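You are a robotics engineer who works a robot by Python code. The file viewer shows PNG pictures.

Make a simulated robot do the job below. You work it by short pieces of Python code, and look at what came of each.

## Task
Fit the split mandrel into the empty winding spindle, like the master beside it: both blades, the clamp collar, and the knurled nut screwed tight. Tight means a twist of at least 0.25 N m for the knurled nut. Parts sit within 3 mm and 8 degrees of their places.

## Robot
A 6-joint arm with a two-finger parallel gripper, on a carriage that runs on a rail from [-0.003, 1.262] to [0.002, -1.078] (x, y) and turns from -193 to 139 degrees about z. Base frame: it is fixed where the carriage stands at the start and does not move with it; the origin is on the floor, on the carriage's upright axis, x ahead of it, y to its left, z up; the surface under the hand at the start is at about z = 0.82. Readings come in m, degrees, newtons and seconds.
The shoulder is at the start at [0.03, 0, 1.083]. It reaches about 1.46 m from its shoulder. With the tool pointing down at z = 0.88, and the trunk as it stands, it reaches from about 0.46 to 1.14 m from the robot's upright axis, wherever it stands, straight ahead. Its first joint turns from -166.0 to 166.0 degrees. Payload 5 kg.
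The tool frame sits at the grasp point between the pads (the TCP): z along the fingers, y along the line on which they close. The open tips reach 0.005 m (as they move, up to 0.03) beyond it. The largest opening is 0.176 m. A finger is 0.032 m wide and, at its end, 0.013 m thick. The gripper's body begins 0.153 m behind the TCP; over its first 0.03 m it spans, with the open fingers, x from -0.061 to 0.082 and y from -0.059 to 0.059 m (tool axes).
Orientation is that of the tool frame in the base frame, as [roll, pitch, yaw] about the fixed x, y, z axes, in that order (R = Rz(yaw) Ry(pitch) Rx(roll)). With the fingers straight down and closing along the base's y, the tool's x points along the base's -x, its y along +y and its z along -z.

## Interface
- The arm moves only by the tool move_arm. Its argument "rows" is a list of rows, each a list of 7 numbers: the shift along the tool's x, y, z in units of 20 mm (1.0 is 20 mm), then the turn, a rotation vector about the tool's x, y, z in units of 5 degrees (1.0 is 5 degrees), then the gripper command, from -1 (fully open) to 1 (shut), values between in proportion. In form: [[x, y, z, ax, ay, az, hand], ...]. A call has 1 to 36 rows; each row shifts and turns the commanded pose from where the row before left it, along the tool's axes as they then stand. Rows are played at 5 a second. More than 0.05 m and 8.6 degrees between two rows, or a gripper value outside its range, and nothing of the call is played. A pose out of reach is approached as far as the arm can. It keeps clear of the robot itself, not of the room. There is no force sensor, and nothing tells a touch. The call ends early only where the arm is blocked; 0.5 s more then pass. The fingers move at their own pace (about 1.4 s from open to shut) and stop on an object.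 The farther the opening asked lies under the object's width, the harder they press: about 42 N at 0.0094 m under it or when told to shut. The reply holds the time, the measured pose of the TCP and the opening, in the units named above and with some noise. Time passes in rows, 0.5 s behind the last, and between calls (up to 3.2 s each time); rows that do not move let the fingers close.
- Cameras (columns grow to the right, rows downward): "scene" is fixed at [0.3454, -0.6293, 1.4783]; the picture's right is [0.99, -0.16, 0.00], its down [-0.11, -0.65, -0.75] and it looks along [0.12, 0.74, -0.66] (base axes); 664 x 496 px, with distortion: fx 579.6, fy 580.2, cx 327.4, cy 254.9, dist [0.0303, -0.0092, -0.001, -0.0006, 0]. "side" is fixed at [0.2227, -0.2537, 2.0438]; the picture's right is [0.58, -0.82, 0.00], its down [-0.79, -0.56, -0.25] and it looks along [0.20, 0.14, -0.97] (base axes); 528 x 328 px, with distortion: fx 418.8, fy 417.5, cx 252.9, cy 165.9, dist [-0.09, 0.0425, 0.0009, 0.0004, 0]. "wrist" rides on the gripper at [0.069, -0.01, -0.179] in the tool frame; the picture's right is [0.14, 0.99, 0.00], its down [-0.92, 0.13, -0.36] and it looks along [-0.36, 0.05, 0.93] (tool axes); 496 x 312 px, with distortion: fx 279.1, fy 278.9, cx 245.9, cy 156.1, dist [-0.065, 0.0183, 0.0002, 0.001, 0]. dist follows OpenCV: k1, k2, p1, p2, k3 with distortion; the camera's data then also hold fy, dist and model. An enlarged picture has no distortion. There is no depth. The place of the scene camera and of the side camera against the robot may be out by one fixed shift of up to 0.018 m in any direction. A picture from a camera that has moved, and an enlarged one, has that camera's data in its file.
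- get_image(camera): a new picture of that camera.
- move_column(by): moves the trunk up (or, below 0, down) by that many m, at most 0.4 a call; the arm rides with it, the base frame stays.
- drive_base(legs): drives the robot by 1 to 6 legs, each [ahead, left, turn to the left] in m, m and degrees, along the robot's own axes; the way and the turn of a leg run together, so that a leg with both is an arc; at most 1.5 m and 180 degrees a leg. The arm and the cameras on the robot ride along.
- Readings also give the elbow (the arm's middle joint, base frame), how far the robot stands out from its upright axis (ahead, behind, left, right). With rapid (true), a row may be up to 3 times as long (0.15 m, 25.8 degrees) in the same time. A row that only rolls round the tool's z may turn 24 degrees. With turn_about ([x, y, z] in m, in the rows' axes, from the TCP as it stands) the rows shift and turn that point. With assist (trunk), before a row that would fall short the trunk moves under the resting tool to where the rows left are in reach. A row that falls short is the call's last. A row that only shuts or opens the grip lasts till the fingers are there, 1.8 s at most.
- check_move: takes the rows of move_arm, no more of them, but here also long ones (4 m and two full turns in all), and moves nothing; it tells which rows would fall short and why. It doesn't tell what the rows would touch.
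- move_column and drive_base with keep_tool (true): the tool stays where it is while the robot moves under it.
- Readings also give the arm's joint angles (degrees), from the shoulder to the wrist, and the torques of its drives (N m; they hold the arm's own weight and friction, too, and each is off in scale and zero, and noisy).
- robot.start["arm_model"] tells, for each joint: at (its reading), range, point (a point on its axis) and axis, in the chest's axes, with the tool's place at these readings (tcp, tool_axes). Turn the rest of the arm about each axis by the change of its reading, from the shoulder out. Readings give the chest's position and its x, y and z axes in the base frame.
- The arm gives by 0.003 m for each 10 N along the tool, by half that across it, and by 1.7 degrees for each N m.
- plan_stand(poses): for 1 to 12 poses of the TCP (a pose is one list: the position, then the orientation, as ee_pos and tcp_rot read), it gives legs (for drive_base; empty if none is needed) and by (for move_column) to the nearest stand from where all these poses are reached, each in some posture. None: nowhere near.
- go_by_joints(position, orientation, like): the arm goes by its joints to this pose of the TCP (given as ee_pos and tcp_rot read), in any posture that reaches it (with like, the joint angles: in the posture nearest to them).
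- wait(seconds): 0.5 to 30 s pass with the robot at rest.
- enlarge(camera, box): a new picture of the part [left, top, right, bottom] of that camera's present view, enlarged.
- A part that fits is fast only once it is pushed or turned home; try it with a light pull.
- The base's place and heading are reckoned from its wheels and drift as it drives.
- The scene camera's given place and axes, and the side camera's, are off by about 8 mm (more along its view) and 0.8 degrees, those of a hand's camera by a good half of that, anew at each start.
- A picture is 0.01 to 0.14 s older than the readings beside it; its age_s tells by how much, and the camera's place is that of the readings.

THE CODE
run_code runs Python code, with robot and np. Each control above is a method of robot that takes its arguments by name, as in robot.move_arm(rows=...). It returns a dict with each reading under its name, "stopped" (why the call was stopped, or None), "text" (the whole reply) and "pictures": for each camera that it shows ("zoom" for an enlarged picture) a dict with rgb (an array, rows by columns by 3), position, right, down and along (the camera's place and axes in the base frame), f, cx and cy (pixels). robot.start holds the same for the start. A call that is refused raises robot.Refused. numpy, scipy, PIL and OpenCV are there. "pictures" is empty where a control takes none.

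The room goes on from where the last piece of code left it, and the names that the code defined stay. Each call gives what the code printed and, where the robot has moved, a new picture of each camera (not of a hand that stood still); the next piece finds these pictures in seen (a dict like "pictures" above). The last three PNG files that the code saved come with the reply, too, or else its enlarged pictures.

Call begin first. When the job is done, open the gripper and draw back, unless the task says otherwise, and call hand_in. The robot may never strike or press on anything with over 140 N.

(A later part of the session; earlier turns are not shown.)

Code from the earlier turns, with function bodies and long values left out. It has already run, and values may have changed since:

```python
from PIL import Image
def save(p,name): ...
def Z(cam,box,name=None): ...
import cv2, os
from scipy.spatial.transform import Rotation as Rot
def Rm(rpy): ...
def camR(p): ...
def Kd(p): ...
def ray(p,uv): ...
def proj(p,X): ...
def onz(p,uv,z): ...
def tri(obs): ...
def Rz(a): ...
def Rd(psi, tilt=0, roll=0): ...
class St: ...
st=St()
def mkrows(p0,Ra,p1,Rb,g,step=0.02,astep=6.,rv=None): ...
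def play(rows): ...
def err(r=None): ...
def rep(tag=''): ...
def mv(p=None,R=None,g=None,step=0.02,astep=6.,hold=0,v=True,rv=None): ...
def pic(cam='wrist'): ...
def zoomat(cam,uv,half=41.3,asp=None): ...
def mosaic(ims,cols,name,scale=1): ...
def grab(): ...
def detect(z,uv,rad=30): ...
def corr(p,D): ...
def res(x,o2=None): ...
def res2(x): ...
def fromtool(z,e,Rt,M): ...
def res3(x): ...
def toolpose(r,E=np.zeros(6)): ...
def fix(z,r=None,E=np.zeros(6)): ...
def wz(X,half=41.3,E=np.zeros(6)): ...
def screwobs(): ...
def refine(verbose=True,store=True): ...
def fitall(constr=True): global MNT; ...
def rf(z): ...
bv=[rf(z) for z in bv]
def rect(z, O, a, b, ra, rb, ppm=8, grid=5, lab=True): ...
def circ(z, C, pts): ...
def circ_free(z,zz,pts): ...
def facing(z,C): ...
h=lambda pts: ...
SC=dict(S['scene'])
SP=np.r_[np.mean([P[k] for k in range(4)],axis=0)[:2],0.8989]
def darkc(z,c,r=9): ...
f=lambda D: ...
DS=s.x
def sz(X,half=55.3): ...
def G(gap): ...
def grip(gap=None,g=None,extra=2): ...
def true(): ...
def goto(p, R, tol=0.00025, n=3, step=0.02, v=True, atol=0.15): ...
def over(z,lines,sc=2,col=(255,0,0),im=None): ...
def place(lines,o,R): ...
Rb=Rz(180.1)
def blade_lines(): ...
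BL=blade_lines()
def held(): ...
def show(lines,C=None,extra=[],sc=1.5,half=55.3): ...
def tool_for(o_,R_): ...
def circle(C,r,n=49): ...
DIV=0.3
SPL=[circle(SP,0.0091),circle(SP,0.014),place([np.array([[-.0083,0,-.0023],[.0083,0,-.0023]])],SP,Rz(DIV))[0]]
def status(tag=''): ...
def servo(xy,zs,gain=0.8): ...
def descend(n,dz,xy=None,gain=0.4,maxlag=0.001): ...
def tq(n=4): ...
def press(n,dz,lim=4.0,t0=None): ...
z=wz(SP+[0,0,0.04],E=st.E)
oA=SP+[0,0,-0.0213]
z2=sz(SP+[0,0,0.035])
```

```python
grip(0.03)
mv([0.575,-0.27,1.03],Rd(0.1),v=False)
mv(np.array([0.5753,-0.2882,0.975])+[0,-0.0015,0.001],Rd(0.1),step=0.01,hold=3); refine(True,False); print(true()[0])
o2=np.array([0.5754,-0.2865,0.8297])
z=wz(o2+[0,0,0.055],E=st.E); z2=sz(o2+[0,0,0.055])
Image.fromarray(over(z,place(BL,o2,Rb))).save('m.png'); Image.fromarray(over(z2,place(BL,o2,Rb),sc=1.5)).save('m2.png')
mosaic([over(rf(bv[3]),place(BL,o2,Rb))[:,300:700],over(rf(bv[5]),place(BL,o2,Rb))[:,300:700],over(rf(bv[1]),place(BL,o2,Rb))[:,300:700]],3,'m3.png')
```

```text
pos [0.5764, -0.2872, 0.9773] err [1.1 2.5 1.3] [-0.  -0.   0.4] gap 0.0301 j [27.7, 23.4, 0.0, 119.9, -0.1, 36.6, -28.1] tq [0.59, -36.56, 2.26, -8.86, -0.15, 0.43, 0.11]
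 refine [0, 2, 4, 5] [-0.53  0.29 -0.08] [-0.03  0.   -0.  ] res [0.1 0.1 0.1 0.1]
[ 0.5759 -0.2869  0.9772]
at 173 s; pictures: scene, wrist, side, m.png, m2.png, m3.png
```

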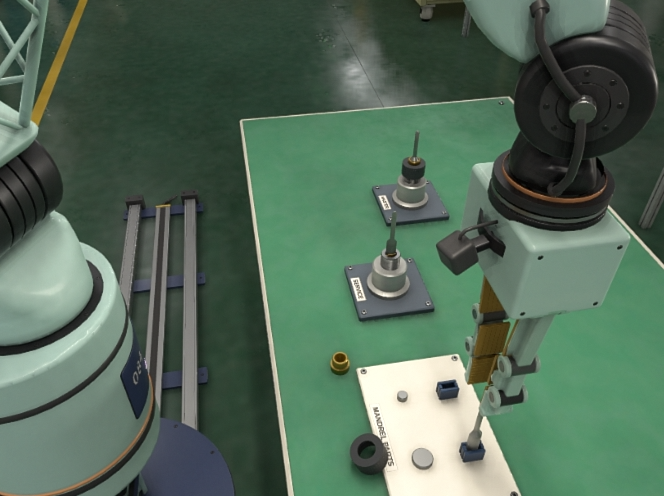

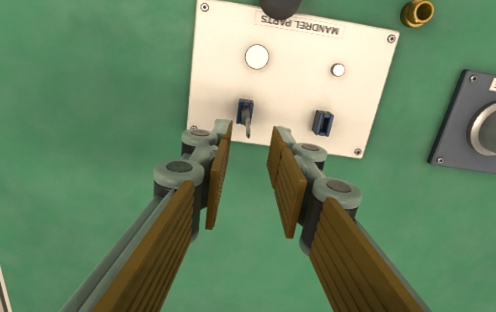

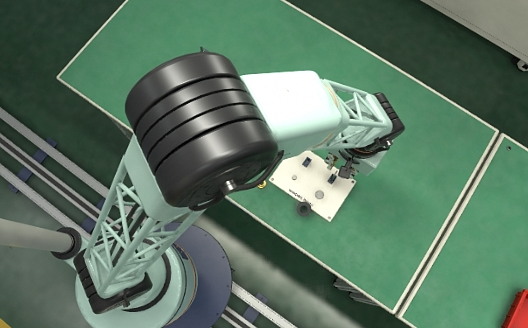

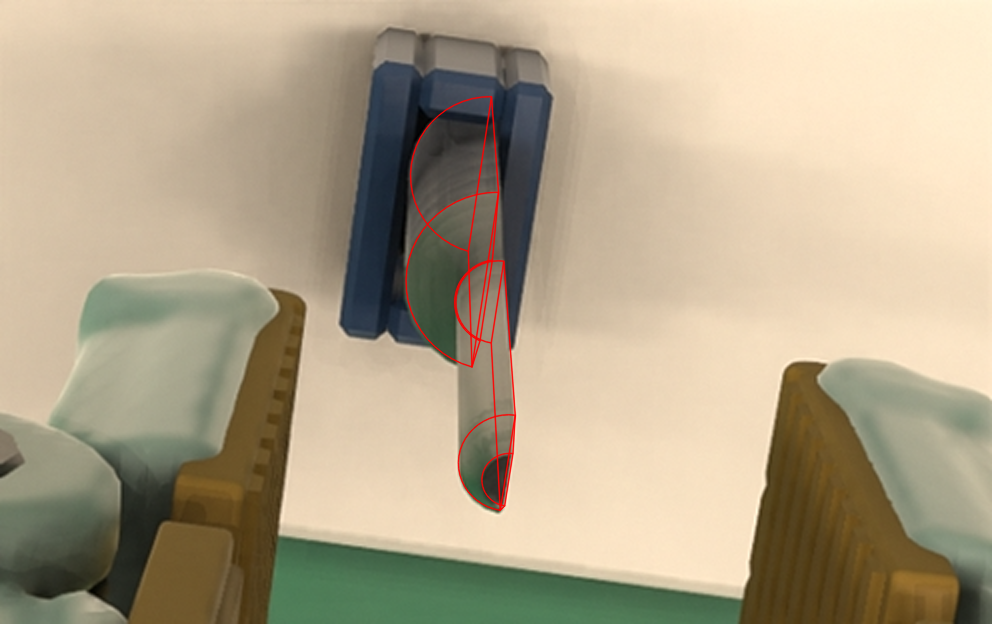

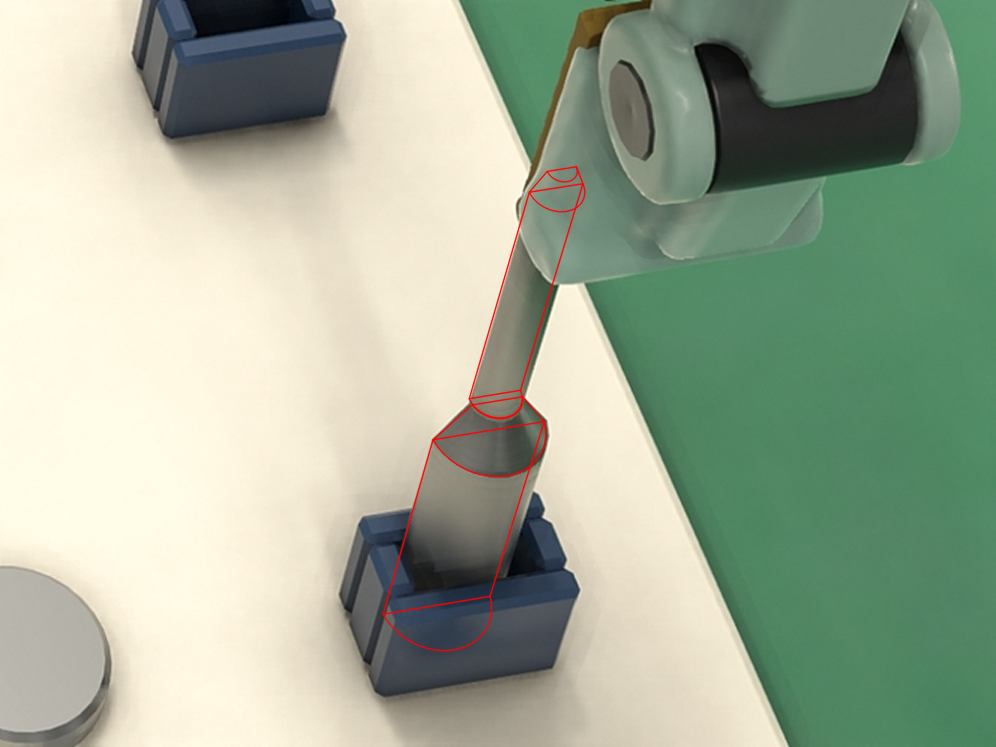

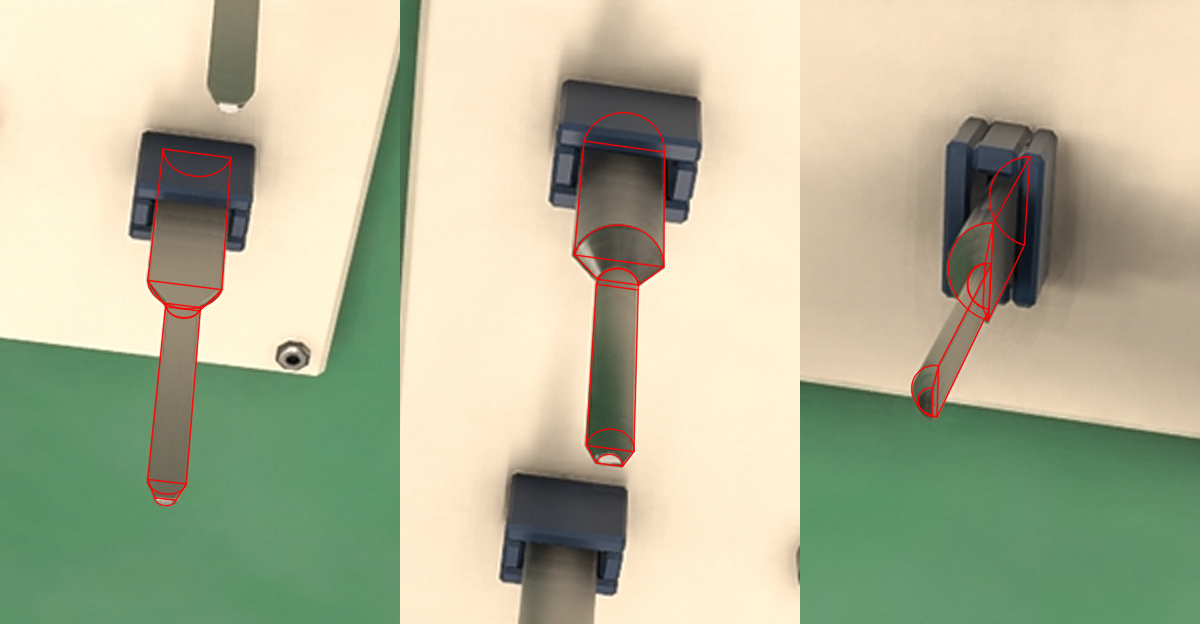

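```python
def servo_tcp(p,zs,gain=0.8,step=0.004):
    for zt in zs:
        e=true()[0]; c=np.r_[(np.array(p[:2])-e[:2])*gain,zt-e[2]]
        mv(st.p+c,step=step,hold=2,v=False); refine(False,False); e,Rt=true()
        print('tcp',e.round(5),((e[:2]-np.array(p[:2]))*1000).round(2),np.degrees(Rot.from_matrix(Rt@st.R.T).as_rotvec()).round(2))
grip(0.02)
servo_tcp([0.5755,-0.28835],[0.965,0.955,0.950,0.9475,0.9458])
z=wz(o2+[0,0,0.055],E=st.E); Image.fromarray(over(z,place(BL,o2,Rb))).save('m.png')
```

```text
tcp [ 0.5761 -0.2889  0.9649] [ 0.57 -0.57] [-0.03 -0.    0.4 ]
tcp [ 0.5761 -0.2865  0.9529] [0.56 1.87] [-0.01  0.02  0.43]
tcp [ 0.5756 -0.2878  0.9515] [0.05 0.51] [ 0.   -0.    0.38]
tcp [ 0.5753 -0.2882  0.9472] [-0.18  0.15] [-0.02 -0.    0.38]
tcp [ 0.5758 -0.2888  0.946 ] [ 0.27 -0.47] [-0.02  0.01  0.39]
at 179 s; pictures: scene, wrist, side, m.png
```

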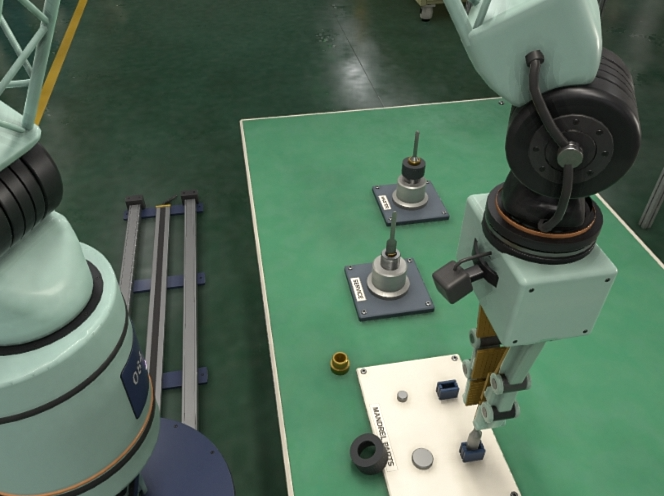

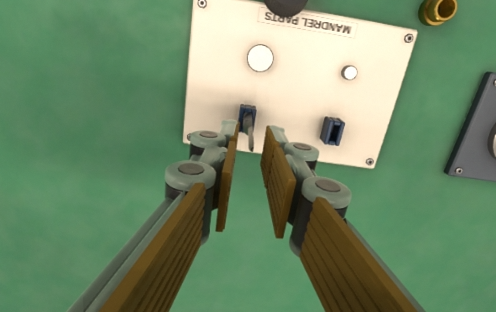

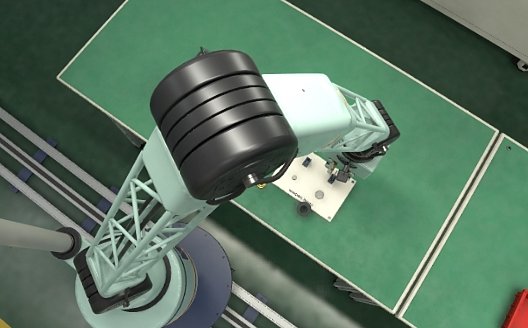

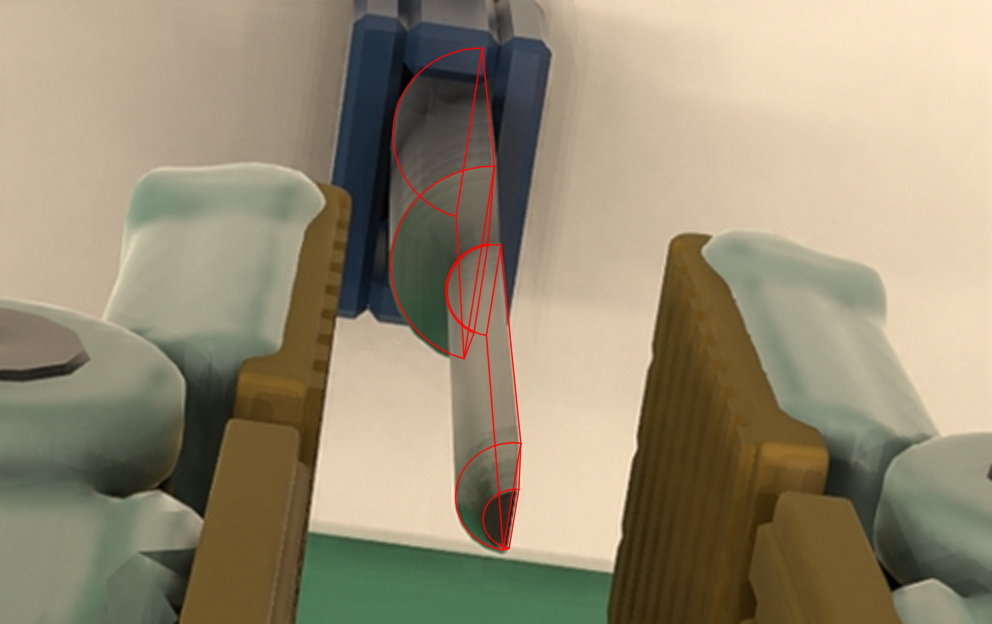

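```python
mv(st.p+[-0.0001,0.0004,0],hold=2,v=False); refine(True,False); print(true()[0])
grip(0.008); grip(g=1.,extra=4); refine(True,False); rep(); e,Rt=true(); print(e)
hold_o=Rt.T@(o2-e); hold_R=Rt.T@Rb; print(hold_o*1000)
z,z2=show(BL,C=o2+[0,0,0.04])
os.rename('m2.png','m0.png')
mv(st.p+[0,0,0.008],step=0.002,hold=1); mv(st.p+[0,0,0.027],step=0.004,hold=3); refine(True,False)
z,z2=show(BL)
```

```text
refine [2, 4, 5] [0.03 0.17 1.16] [-0.02  0.01 -0.01] res [0.2 0.1 0.3]
[ 0.5758 -0.2888  0.9458]
 refine [2, 4, 5, 6] [-0.02  0.22  1.49] [-0.05  0.02  0.  ] res [0.2 0.1 0.2 0.1]
 pos [0.5759, -0.2891, 0.9445] err [ 1.8  2.9 -1.2] [-0.  -0.   0.4] gap 0.0031 j [27.9, 25.8, 0.0, 121.2, -0.2, 33.0, -28.2] tq [1.28, -37.52, 2.2, -8.55, -0.04, 0.49, 0.0]
[ 0.5759 -0.2889  0.946 ]
[  0.4246   2.4895 116.2929]
 pos [0.5735, -0.2875, 0.9541] err [-0.6  4.5  0.4] [-0.1 -0.3  0.4] gap 0.0031 j [27.9, 25.0, 0.0, 121.2, 0.0, 33.4, -28.5] tq [1.17, -35.9, 2.9, -8.46, -0.23, 1.0, 0.13]
 pos [0.5738, -0.2889, 0.9815] err [-0.3  3.1  0.8] [-0.2 -0.   0.4] gap 0.0031 j [27.9, 23.1, 0.0, 119.8, -0.1, 37.1, -28.3] tq [0.99, -35.94, 2.21, -9.22, -0.02, 0.38, 0.06]
 refine [0, 2, 4, 5, 6, 7] [ 0.36 -0.07  0.57] [ 0.11  0.   -0.  ] res [0.2 0.2 0.1 0.1 0.2 0.2]
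at 186 s; pictures: scene, wrist, side, m0.png, m.png, m2.png
```

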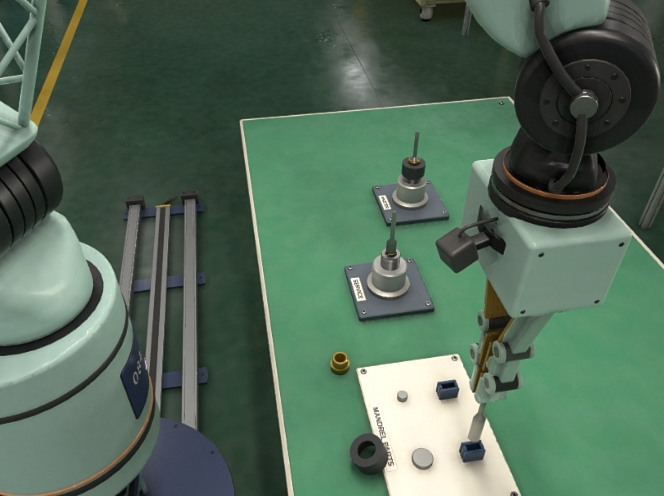

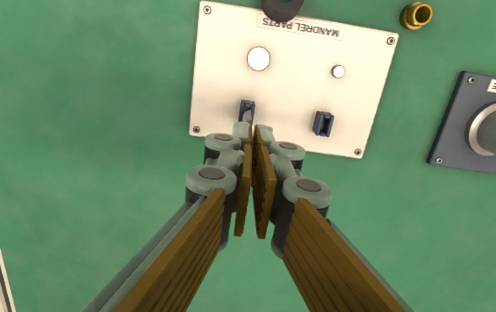

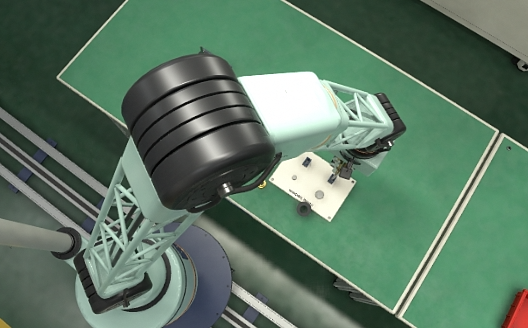

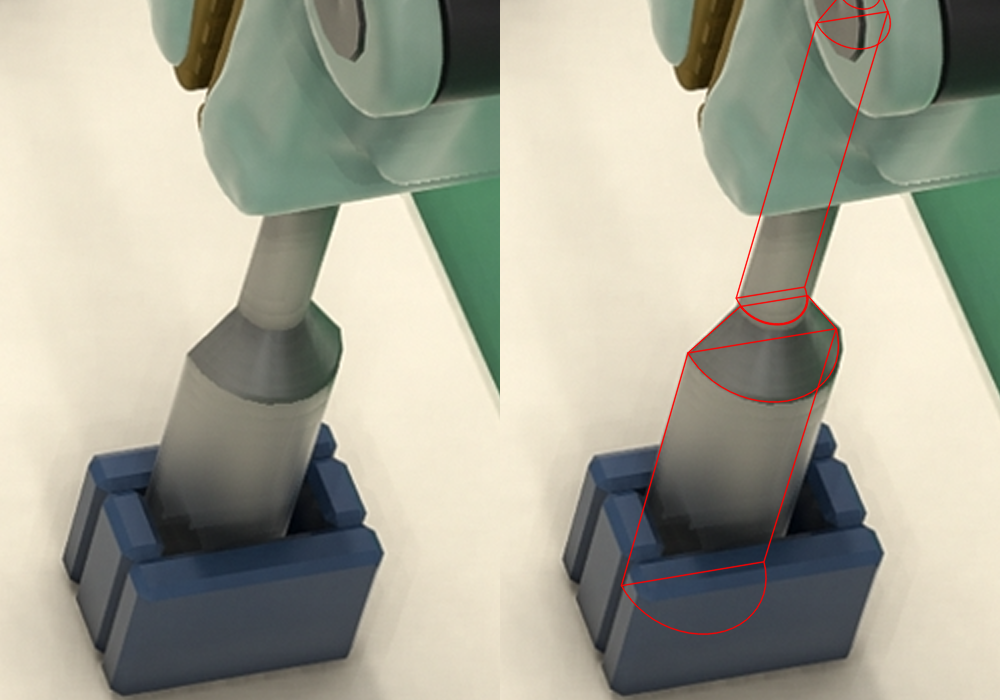

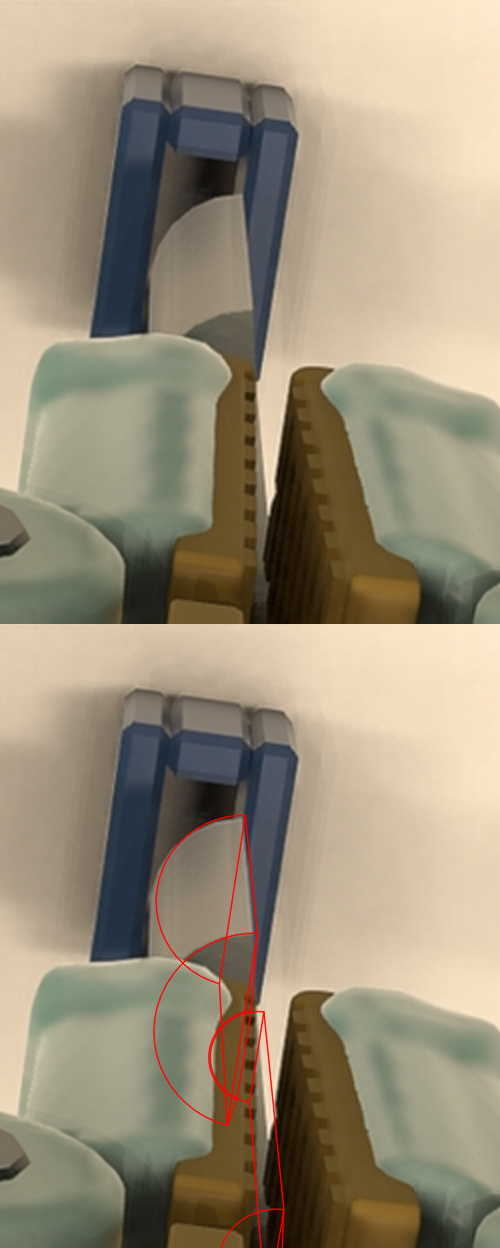

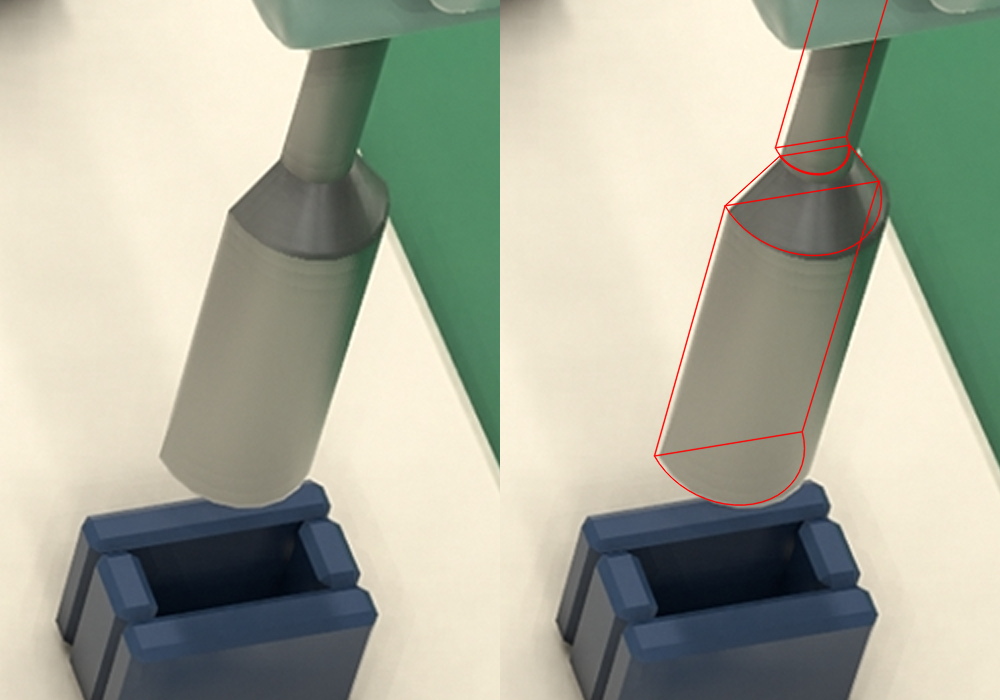

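```python
hold_o=hold_o+np.array([-0.0003,-0.0003,0])
mv(st.p+[0,0,0.06],step=0.008,v=False)
p,R=tool_for(SP+[0,-0.02,0.025],Rz(180+DIV)); R=Rd(0.0)
mv(p+[0,-0.0015,0],R,step=0.01,hold=2); status()
servo([0,-0.012],[0.018,0.012])
z,z2=show(BL,extra=SPL+place(BL,oA,Rz(DIV)))
mosaic([z['rgb']],1,'m3.png',2)
```

```text
pos [0.5506, -0.0082, 1.0425] err [0.7 2.2 2.3] [ 0.1 -0.1  0.4] gap 0.0031 j [0.9, 12.5, 0.0, 127.7, 0.2, 39.7, -1.5] tq [0.52, -27.61, 2.8, -9.97, -0.02, 0.42, 0.09]
 part [  1.2  -17.96  27.07] lean [-0.12 -0.21] yaw -179.97 cmd [  0.19 -23.58 141.29] gap 0.0031 tq [0.52, -27.61, 2.8, -9.97, -0.02, 0.42, 0.09]
 part [ -1.09 -14.15  16.82] lean [-0.14 -0.19] yaw -179.95 cmd [ -0.77 -18.81 132.22] gap 0.0031 tq [1.02, -28.37, 2.26, -9.79, 0.03, 0.46, 0.05]
 part [  0.52 -12.38  11.43] lean [-0.12 -0.16] yaw -179.94 cmd [  0.1  -17.09 127.4 ] gap 0.0031 tq [1.0, -28.45, 2.62, -9.4, -0.03, 0.38, 0.08]
at 199 s; pictures: scene, wrist, side, m.png, m2.png, m3.png
```

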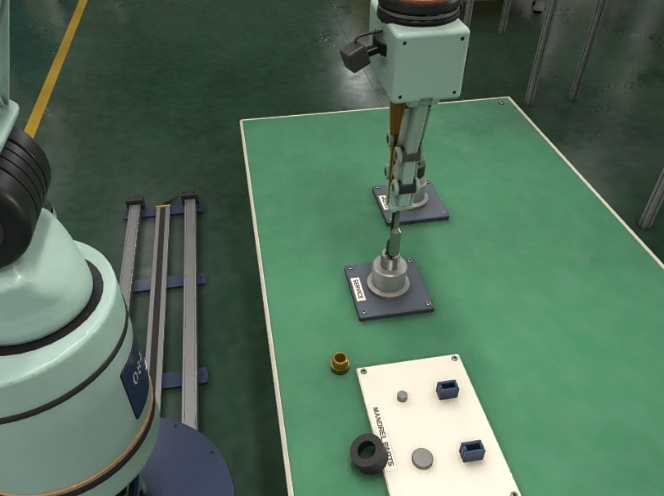

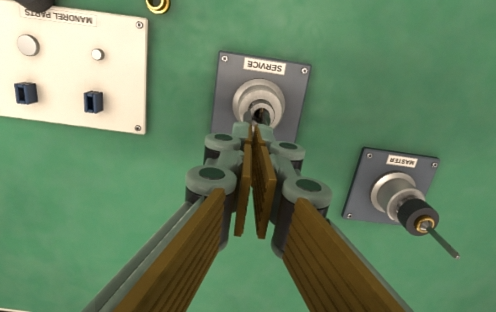

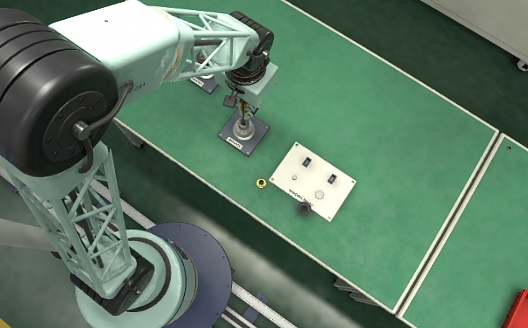

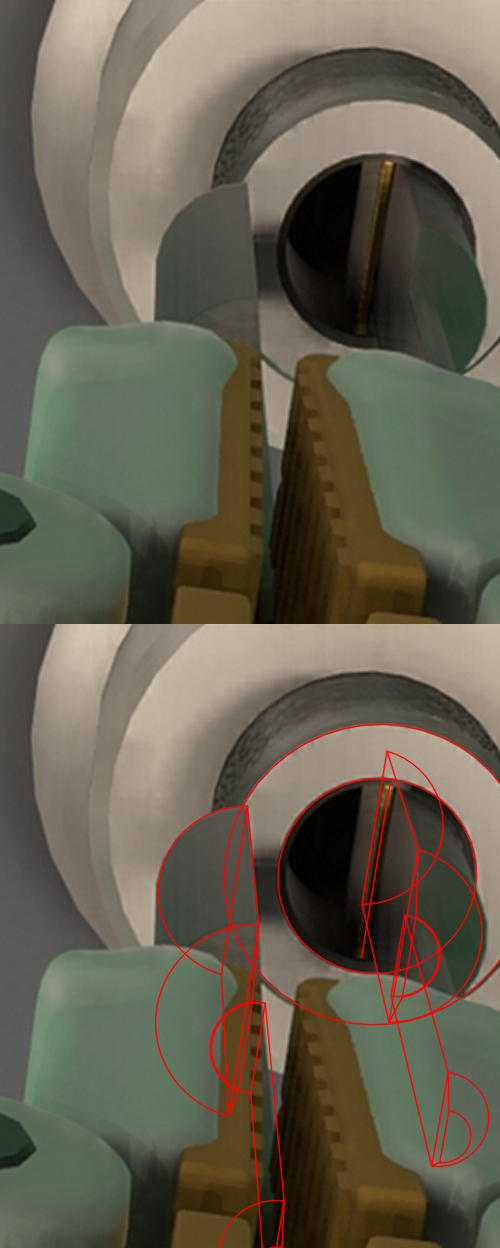

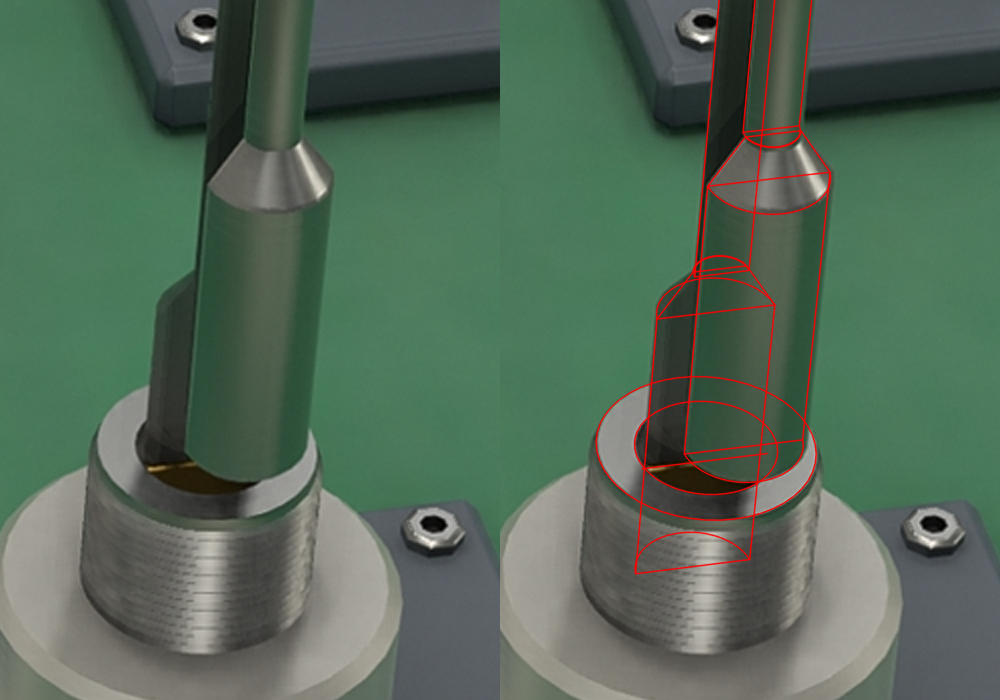

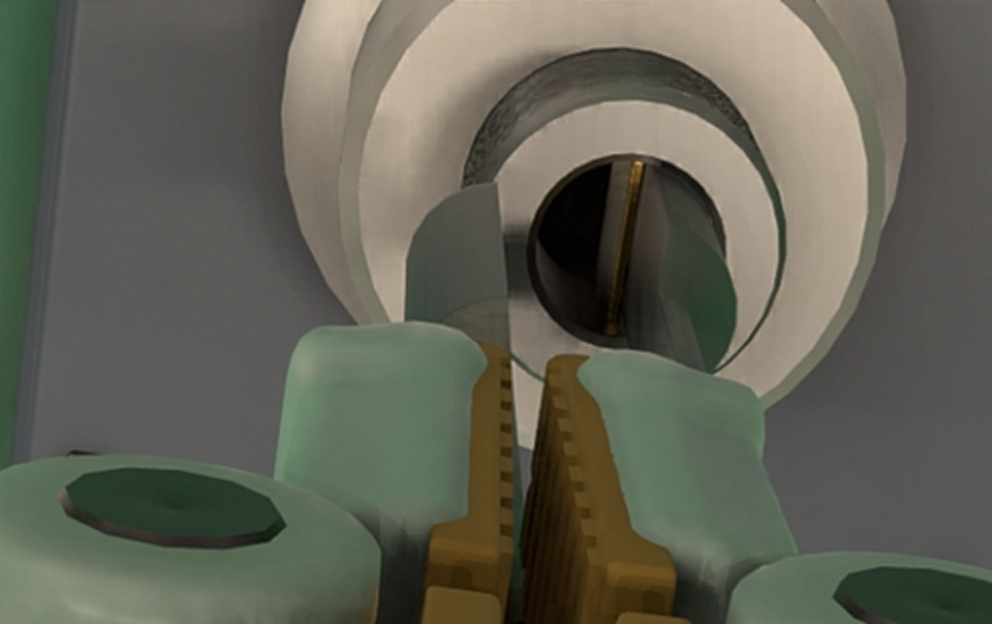

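```python
for y,zz in ((-0.006,0.009),(-0.003,0.007),(-0.0015,0.0055),(-0.0008,0.004),(-0.0004,0.0025),(-0.0003,0.001)):
    servo([0,y],[zz],gain=0.8)
z,z2=show(BL,extra=SPL+place(BL,oA,Rz(DIV)))
```

```text
part [-0.71 -7.65 10.08] lean [-0.14 -0.17] yaw -179.95 cmd [ -0.32 -11.98 124.96] gap 0.0031 tq [1.23, -27.69, 3.1, -9.61, 0.12, 0.43, 0.09]
 part [-0.11 -4.43  6.34] lean [-0.12 -0.13] yaw -179.95 cmd [  0.25  -8.26 121.88] gap 0.0031 tq [1.18, -28.52, 1.98, -9.31, 0.08, 0.55, 0.0]
 part [ 0.23 -1.75  5.05] lean [-0.12 -0.14] yaw -179.96 cmd [  0.34  -5.92 121.04] gap 0.0031 tq [1.0, -28.57, 2.88, -9.53, 0.02, 0.51, 0.09]
 part [ 0.35 -0.89  3.9 ] lean [-0.12 -0.14] yaw -179.95 cmd [  0.16  -5.16 120.  ] gap 0.0031 tq [1.36, -28.75, 2.43, -9.0, -0.04, 0.43, 0.12]
 part [-0.69 -0.18  3.07] lean [-0.2  -0.17] yaw -179.94 cmd [ -0.12  -4.77 118.6 ] gap 0.0031 tq [1.21, -28.32, 3.03, -9.18, 0.0, 0.37, 0.08]
 part [ 0.4  -0.38  0.71] lean [-0.18 -0.17] yaw -179.95 cmd [  0.43  -4.87 116.53] gap 0.0031 tq [0.81, -28.84, 2.41, -9.64, -0.09, 0.57, 0.04]
at 206 s; pictures: scene, wrist, side, m.png, m2.png
```

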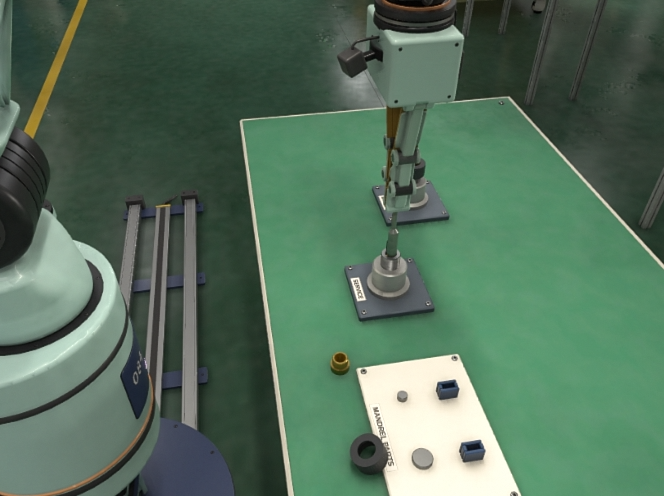

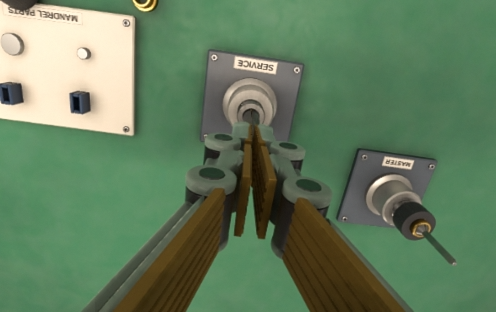

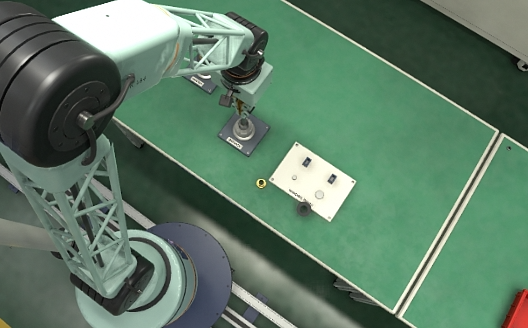

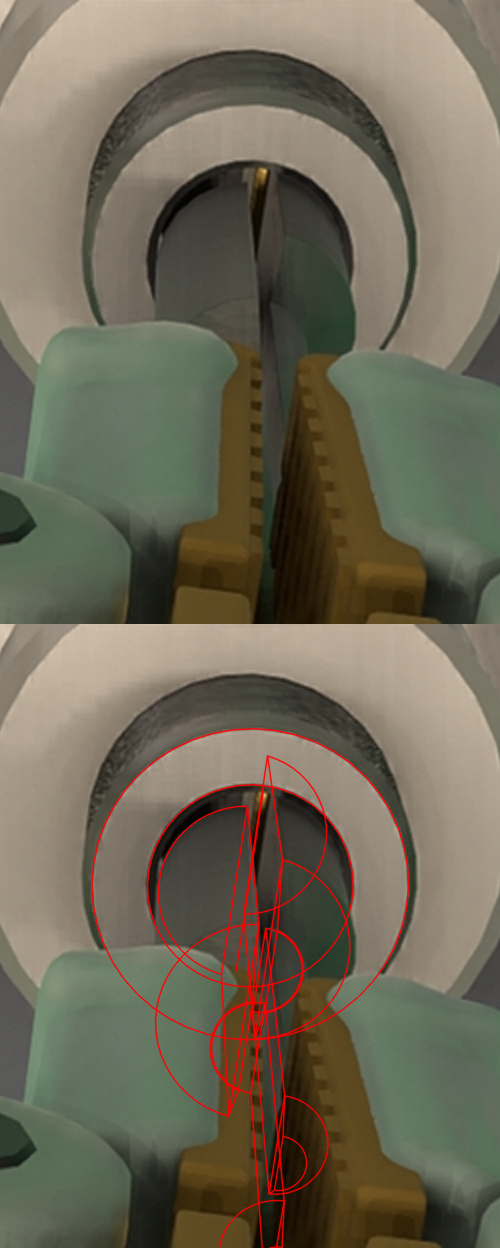

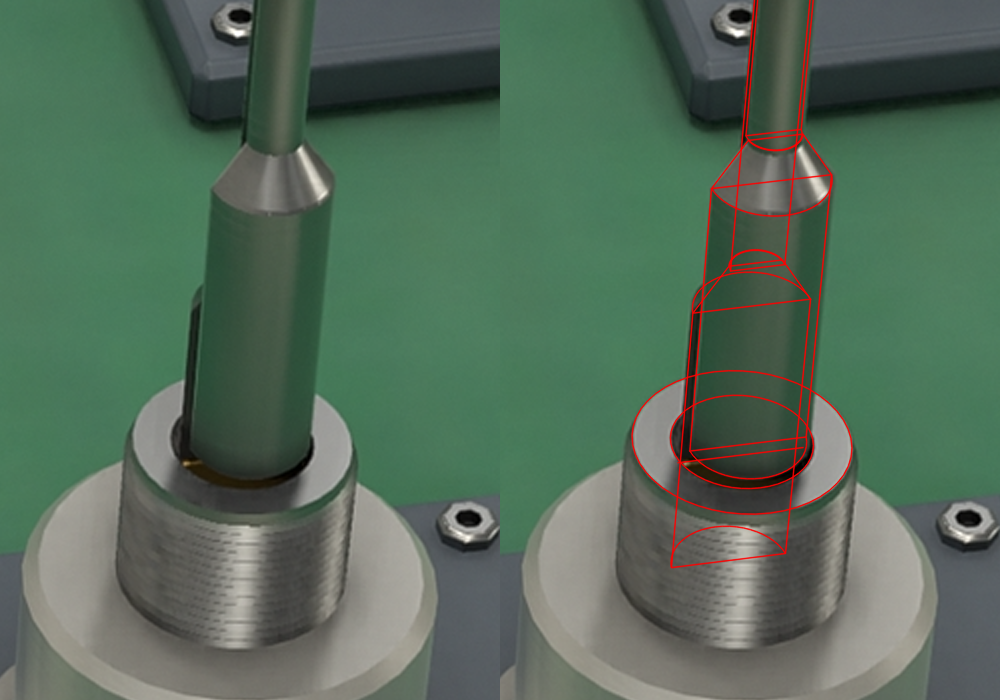

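```python
t0=tq()
mv(st.p+[-0.0003,0,-0.001],step=0.001,hold=1,v=False); d=status()
for i in range(9):
    mv(st.p+[0,0,-0.001],step=0.001,hold=1,v=False); d=status()
    if d[2]<-0.0073 or st.r['joint torques'][1]-t0[1]>2.5: break
print(tq()-t0)
z,z2=show(BL,C=SP+[0,0,0.02],extra=SPL+place(BL,oA,Rz(DIV)))
```

```text
part [-0.32 -0.22  0.09] lean [-0.18 -0.14] yaw -179.95 cmd [  0.13  -4.87 115.53] gap 0.0031 tq [1.22, -27.98, 2.26, -9.97, 0.06, 0.52, -0.01]
 part [-0.02 -0.3  -1.37] lean [-0.14 -0.17] yaw -179.96 cmd [  0.13  -4.87 114.53] gap 0.0031 tq [0.41, -28.25, 2.59, -9.17, -0.07, 0.56, 0.13]
 part [-0.19  0.65 -2.34] lean [-0.11 -0.09] yaw -179.94 cmd [  0.13  -4.87 113.53] gap 0.0031 tq [1.56, -28.91, 3.21, -9.4, -0.01, 0.37, 0.05]
 part [ 0.47  0.44 -3.48] lean [ 0.1  -0.18] yaw -179.95 cmd [  0.13  -4.87 112.53] gap 0.0031 tq [1.22, -28.93, 2.44, -9.56, -0.07, 0.43, 0.1]
 part [ 0.43  0.55 -3.44] lean [-0.07 -0.12] yaw -179.95 cmd [  0.13  -4.87 111.53] gap 0.0031 tq [0.64, -29.54, 2.46, -9.57, 0.09, 0.17, 0.03]
 part [-0.3   0.41 -4.56] lean [-0.19 -0.08] yaw -179.95 cmd [  0.13  -4.87 110.53] gap 0.0031 tq [0.48, -28.87, 2.11, -9.42, 0.06, 0.68, 0.05]
 part [-0.37 -0.23 -5.84] lean [-0.19 -0.22] yaw -179.96 cmd [  0.13  -4.87 109.53] gap 0.0031 tq [0.71, -28.81, 2.06, -9.55, -0.13, 0.81, 0.16]
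 part [-0.35 -0.3  -6.89] lean [-0.2  -0.21] yaw -179.96 cmd [  0.13  -4.87 108.53] gap 0.0031 tq [0.59, -29.43, 1.96, -9.62, -0.1, 0.74, 0.06]
 part [-0.36 -0.23 -8.01] lean [-0.2  -0.17] yaw -179.96 cmd [  0.13  -4.87 107.53] gap 0.0031 tq [0.09, -29.42, 2.15, -9.27, 0.03, 0.73, 0.03]
[ 0.3175 -0.4125  0.1425  0.18   -0.16    0.08    0.02  ]
at 215 s; pictures: scene, wrist, side, m.png, m2.png
```

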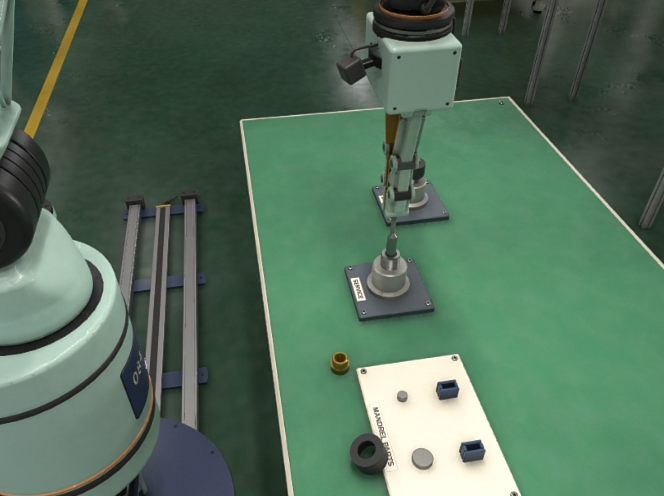

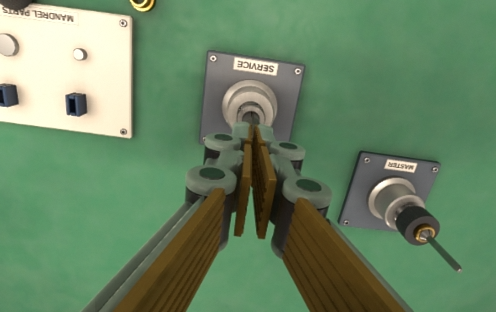

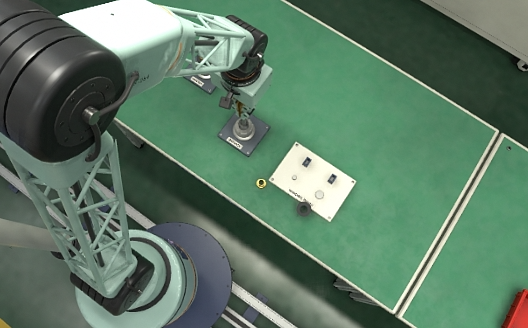

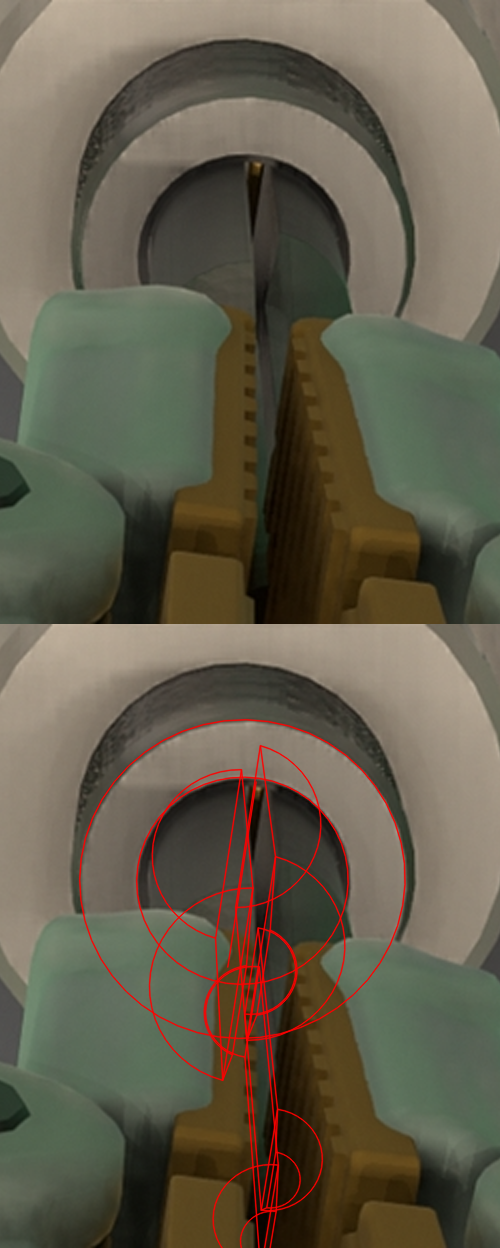

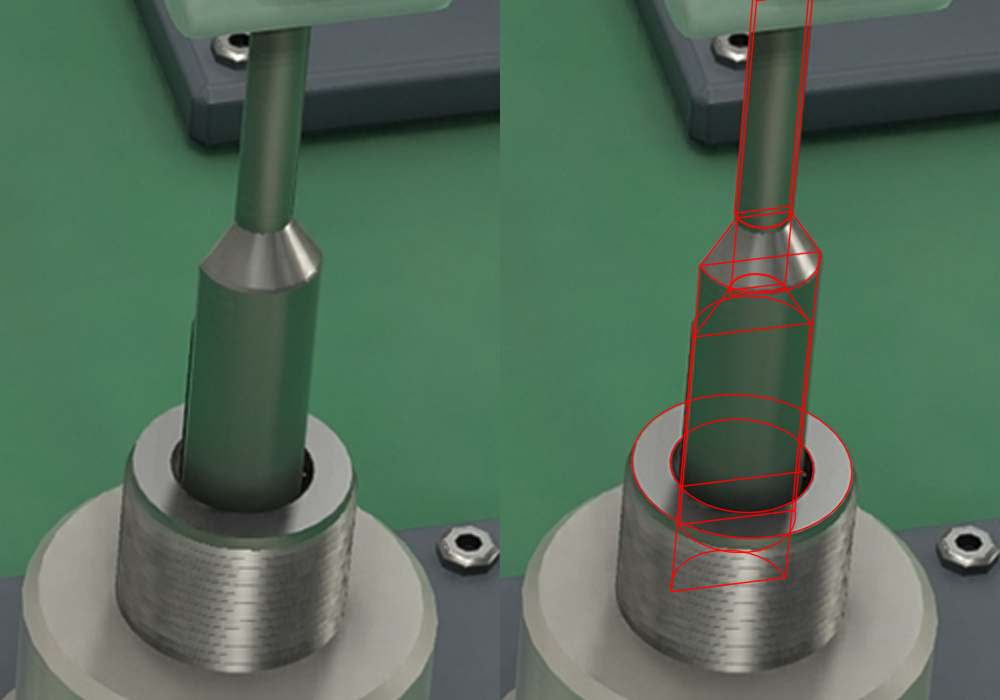

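```python
grip(0.007,extra=4); rep()
z2=sz(SP+[0,0,0.04]); oB=oA.copy(); LL=place(BL,oA,Rz(DIV))+place(BL,oB,Rz(180+DIV))
Image.fromarray(np.hstack([over(z2,[],sc=2)[:,414:914],over(z2,LL,sc=2)[:,414:914]])).save('m2.png')
```

```text
pos [0.5499, 0.0107, 1.0072] err [0.  2.4 0.8] [ 0.1 -0.2  0.5] gap 0.0058 j [-1.1, 14.9, 0.0, 129.9, 0.2, 35.0, 0.5] tq [1.08, -28.81, 2.7, -9.09, -0.04, 0.56, 0.11]
at 217 s; pictures: scene, wrist, side, m2.png
```

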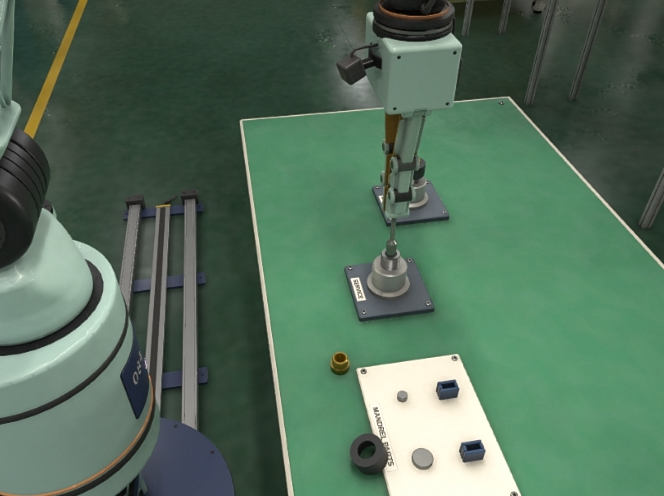

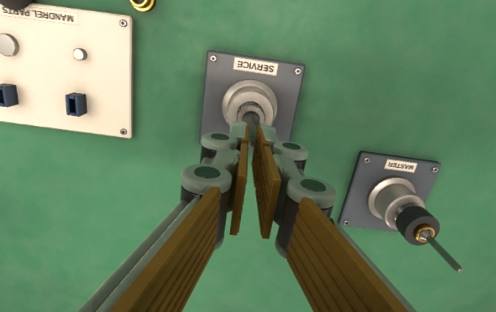

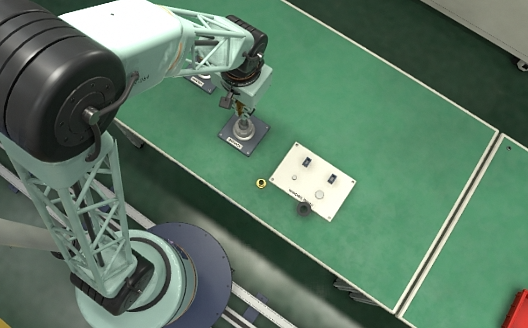

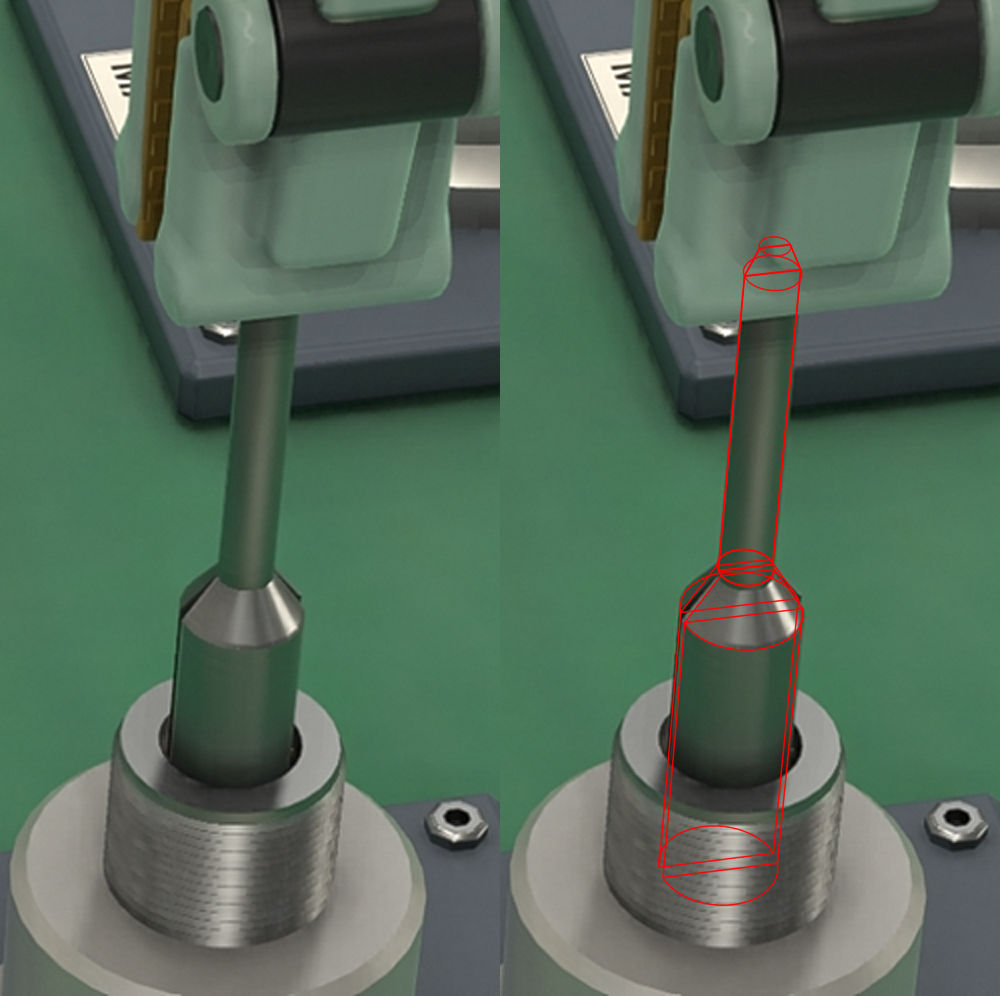

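```python
mv(st.p+[0,0,0.015],step=0.005,v=False); grip(0.05); refine(True,False)
z=wz(SP+[0,0,0.04],E=st.E); Image.fromarray(np.vstack([over(z,[]),over(z,LL)])[:,250:750]).save('m.png')
mv(st.p+[0,0,0.02],v=False)
mv([0.50,-0.11,1.04],v=False)
CO=onz(corr(SC,DS),(340,360),0.835); print(CO)
z2=sz(CO); save(z2,'z0.png'); cS=z2
def chk(p,R):
    d=np.array(p)-st.p; rv=Rot.from_matrix(st.R.T@R).as_rotvec()
    rows=mkrows(st.p,st.R,np.array(p),R,st.g,0.03,8)
    return robot.check_move(rows=rows)['text']
print(chk([CO[0],CO[1],0.86],Rd(0)))
print(chk([CO[0],CO[1],0.95],Rd(0)))
```

```text
refine [0, 1, 2, 3, 4, 5, 8, 9] [-0.49 -0.47 -0.82] [ 0.    0.02 -0.05] res [ 0.   0.3 12.8  0.2  0.1  0.4  0.1  0.1]
[ 0.4451 -0.1249  0.835 ]
every row is in reach
every row is in reach
at 222 s; pictures: scene, wrist, side, m.png, z0.png
```

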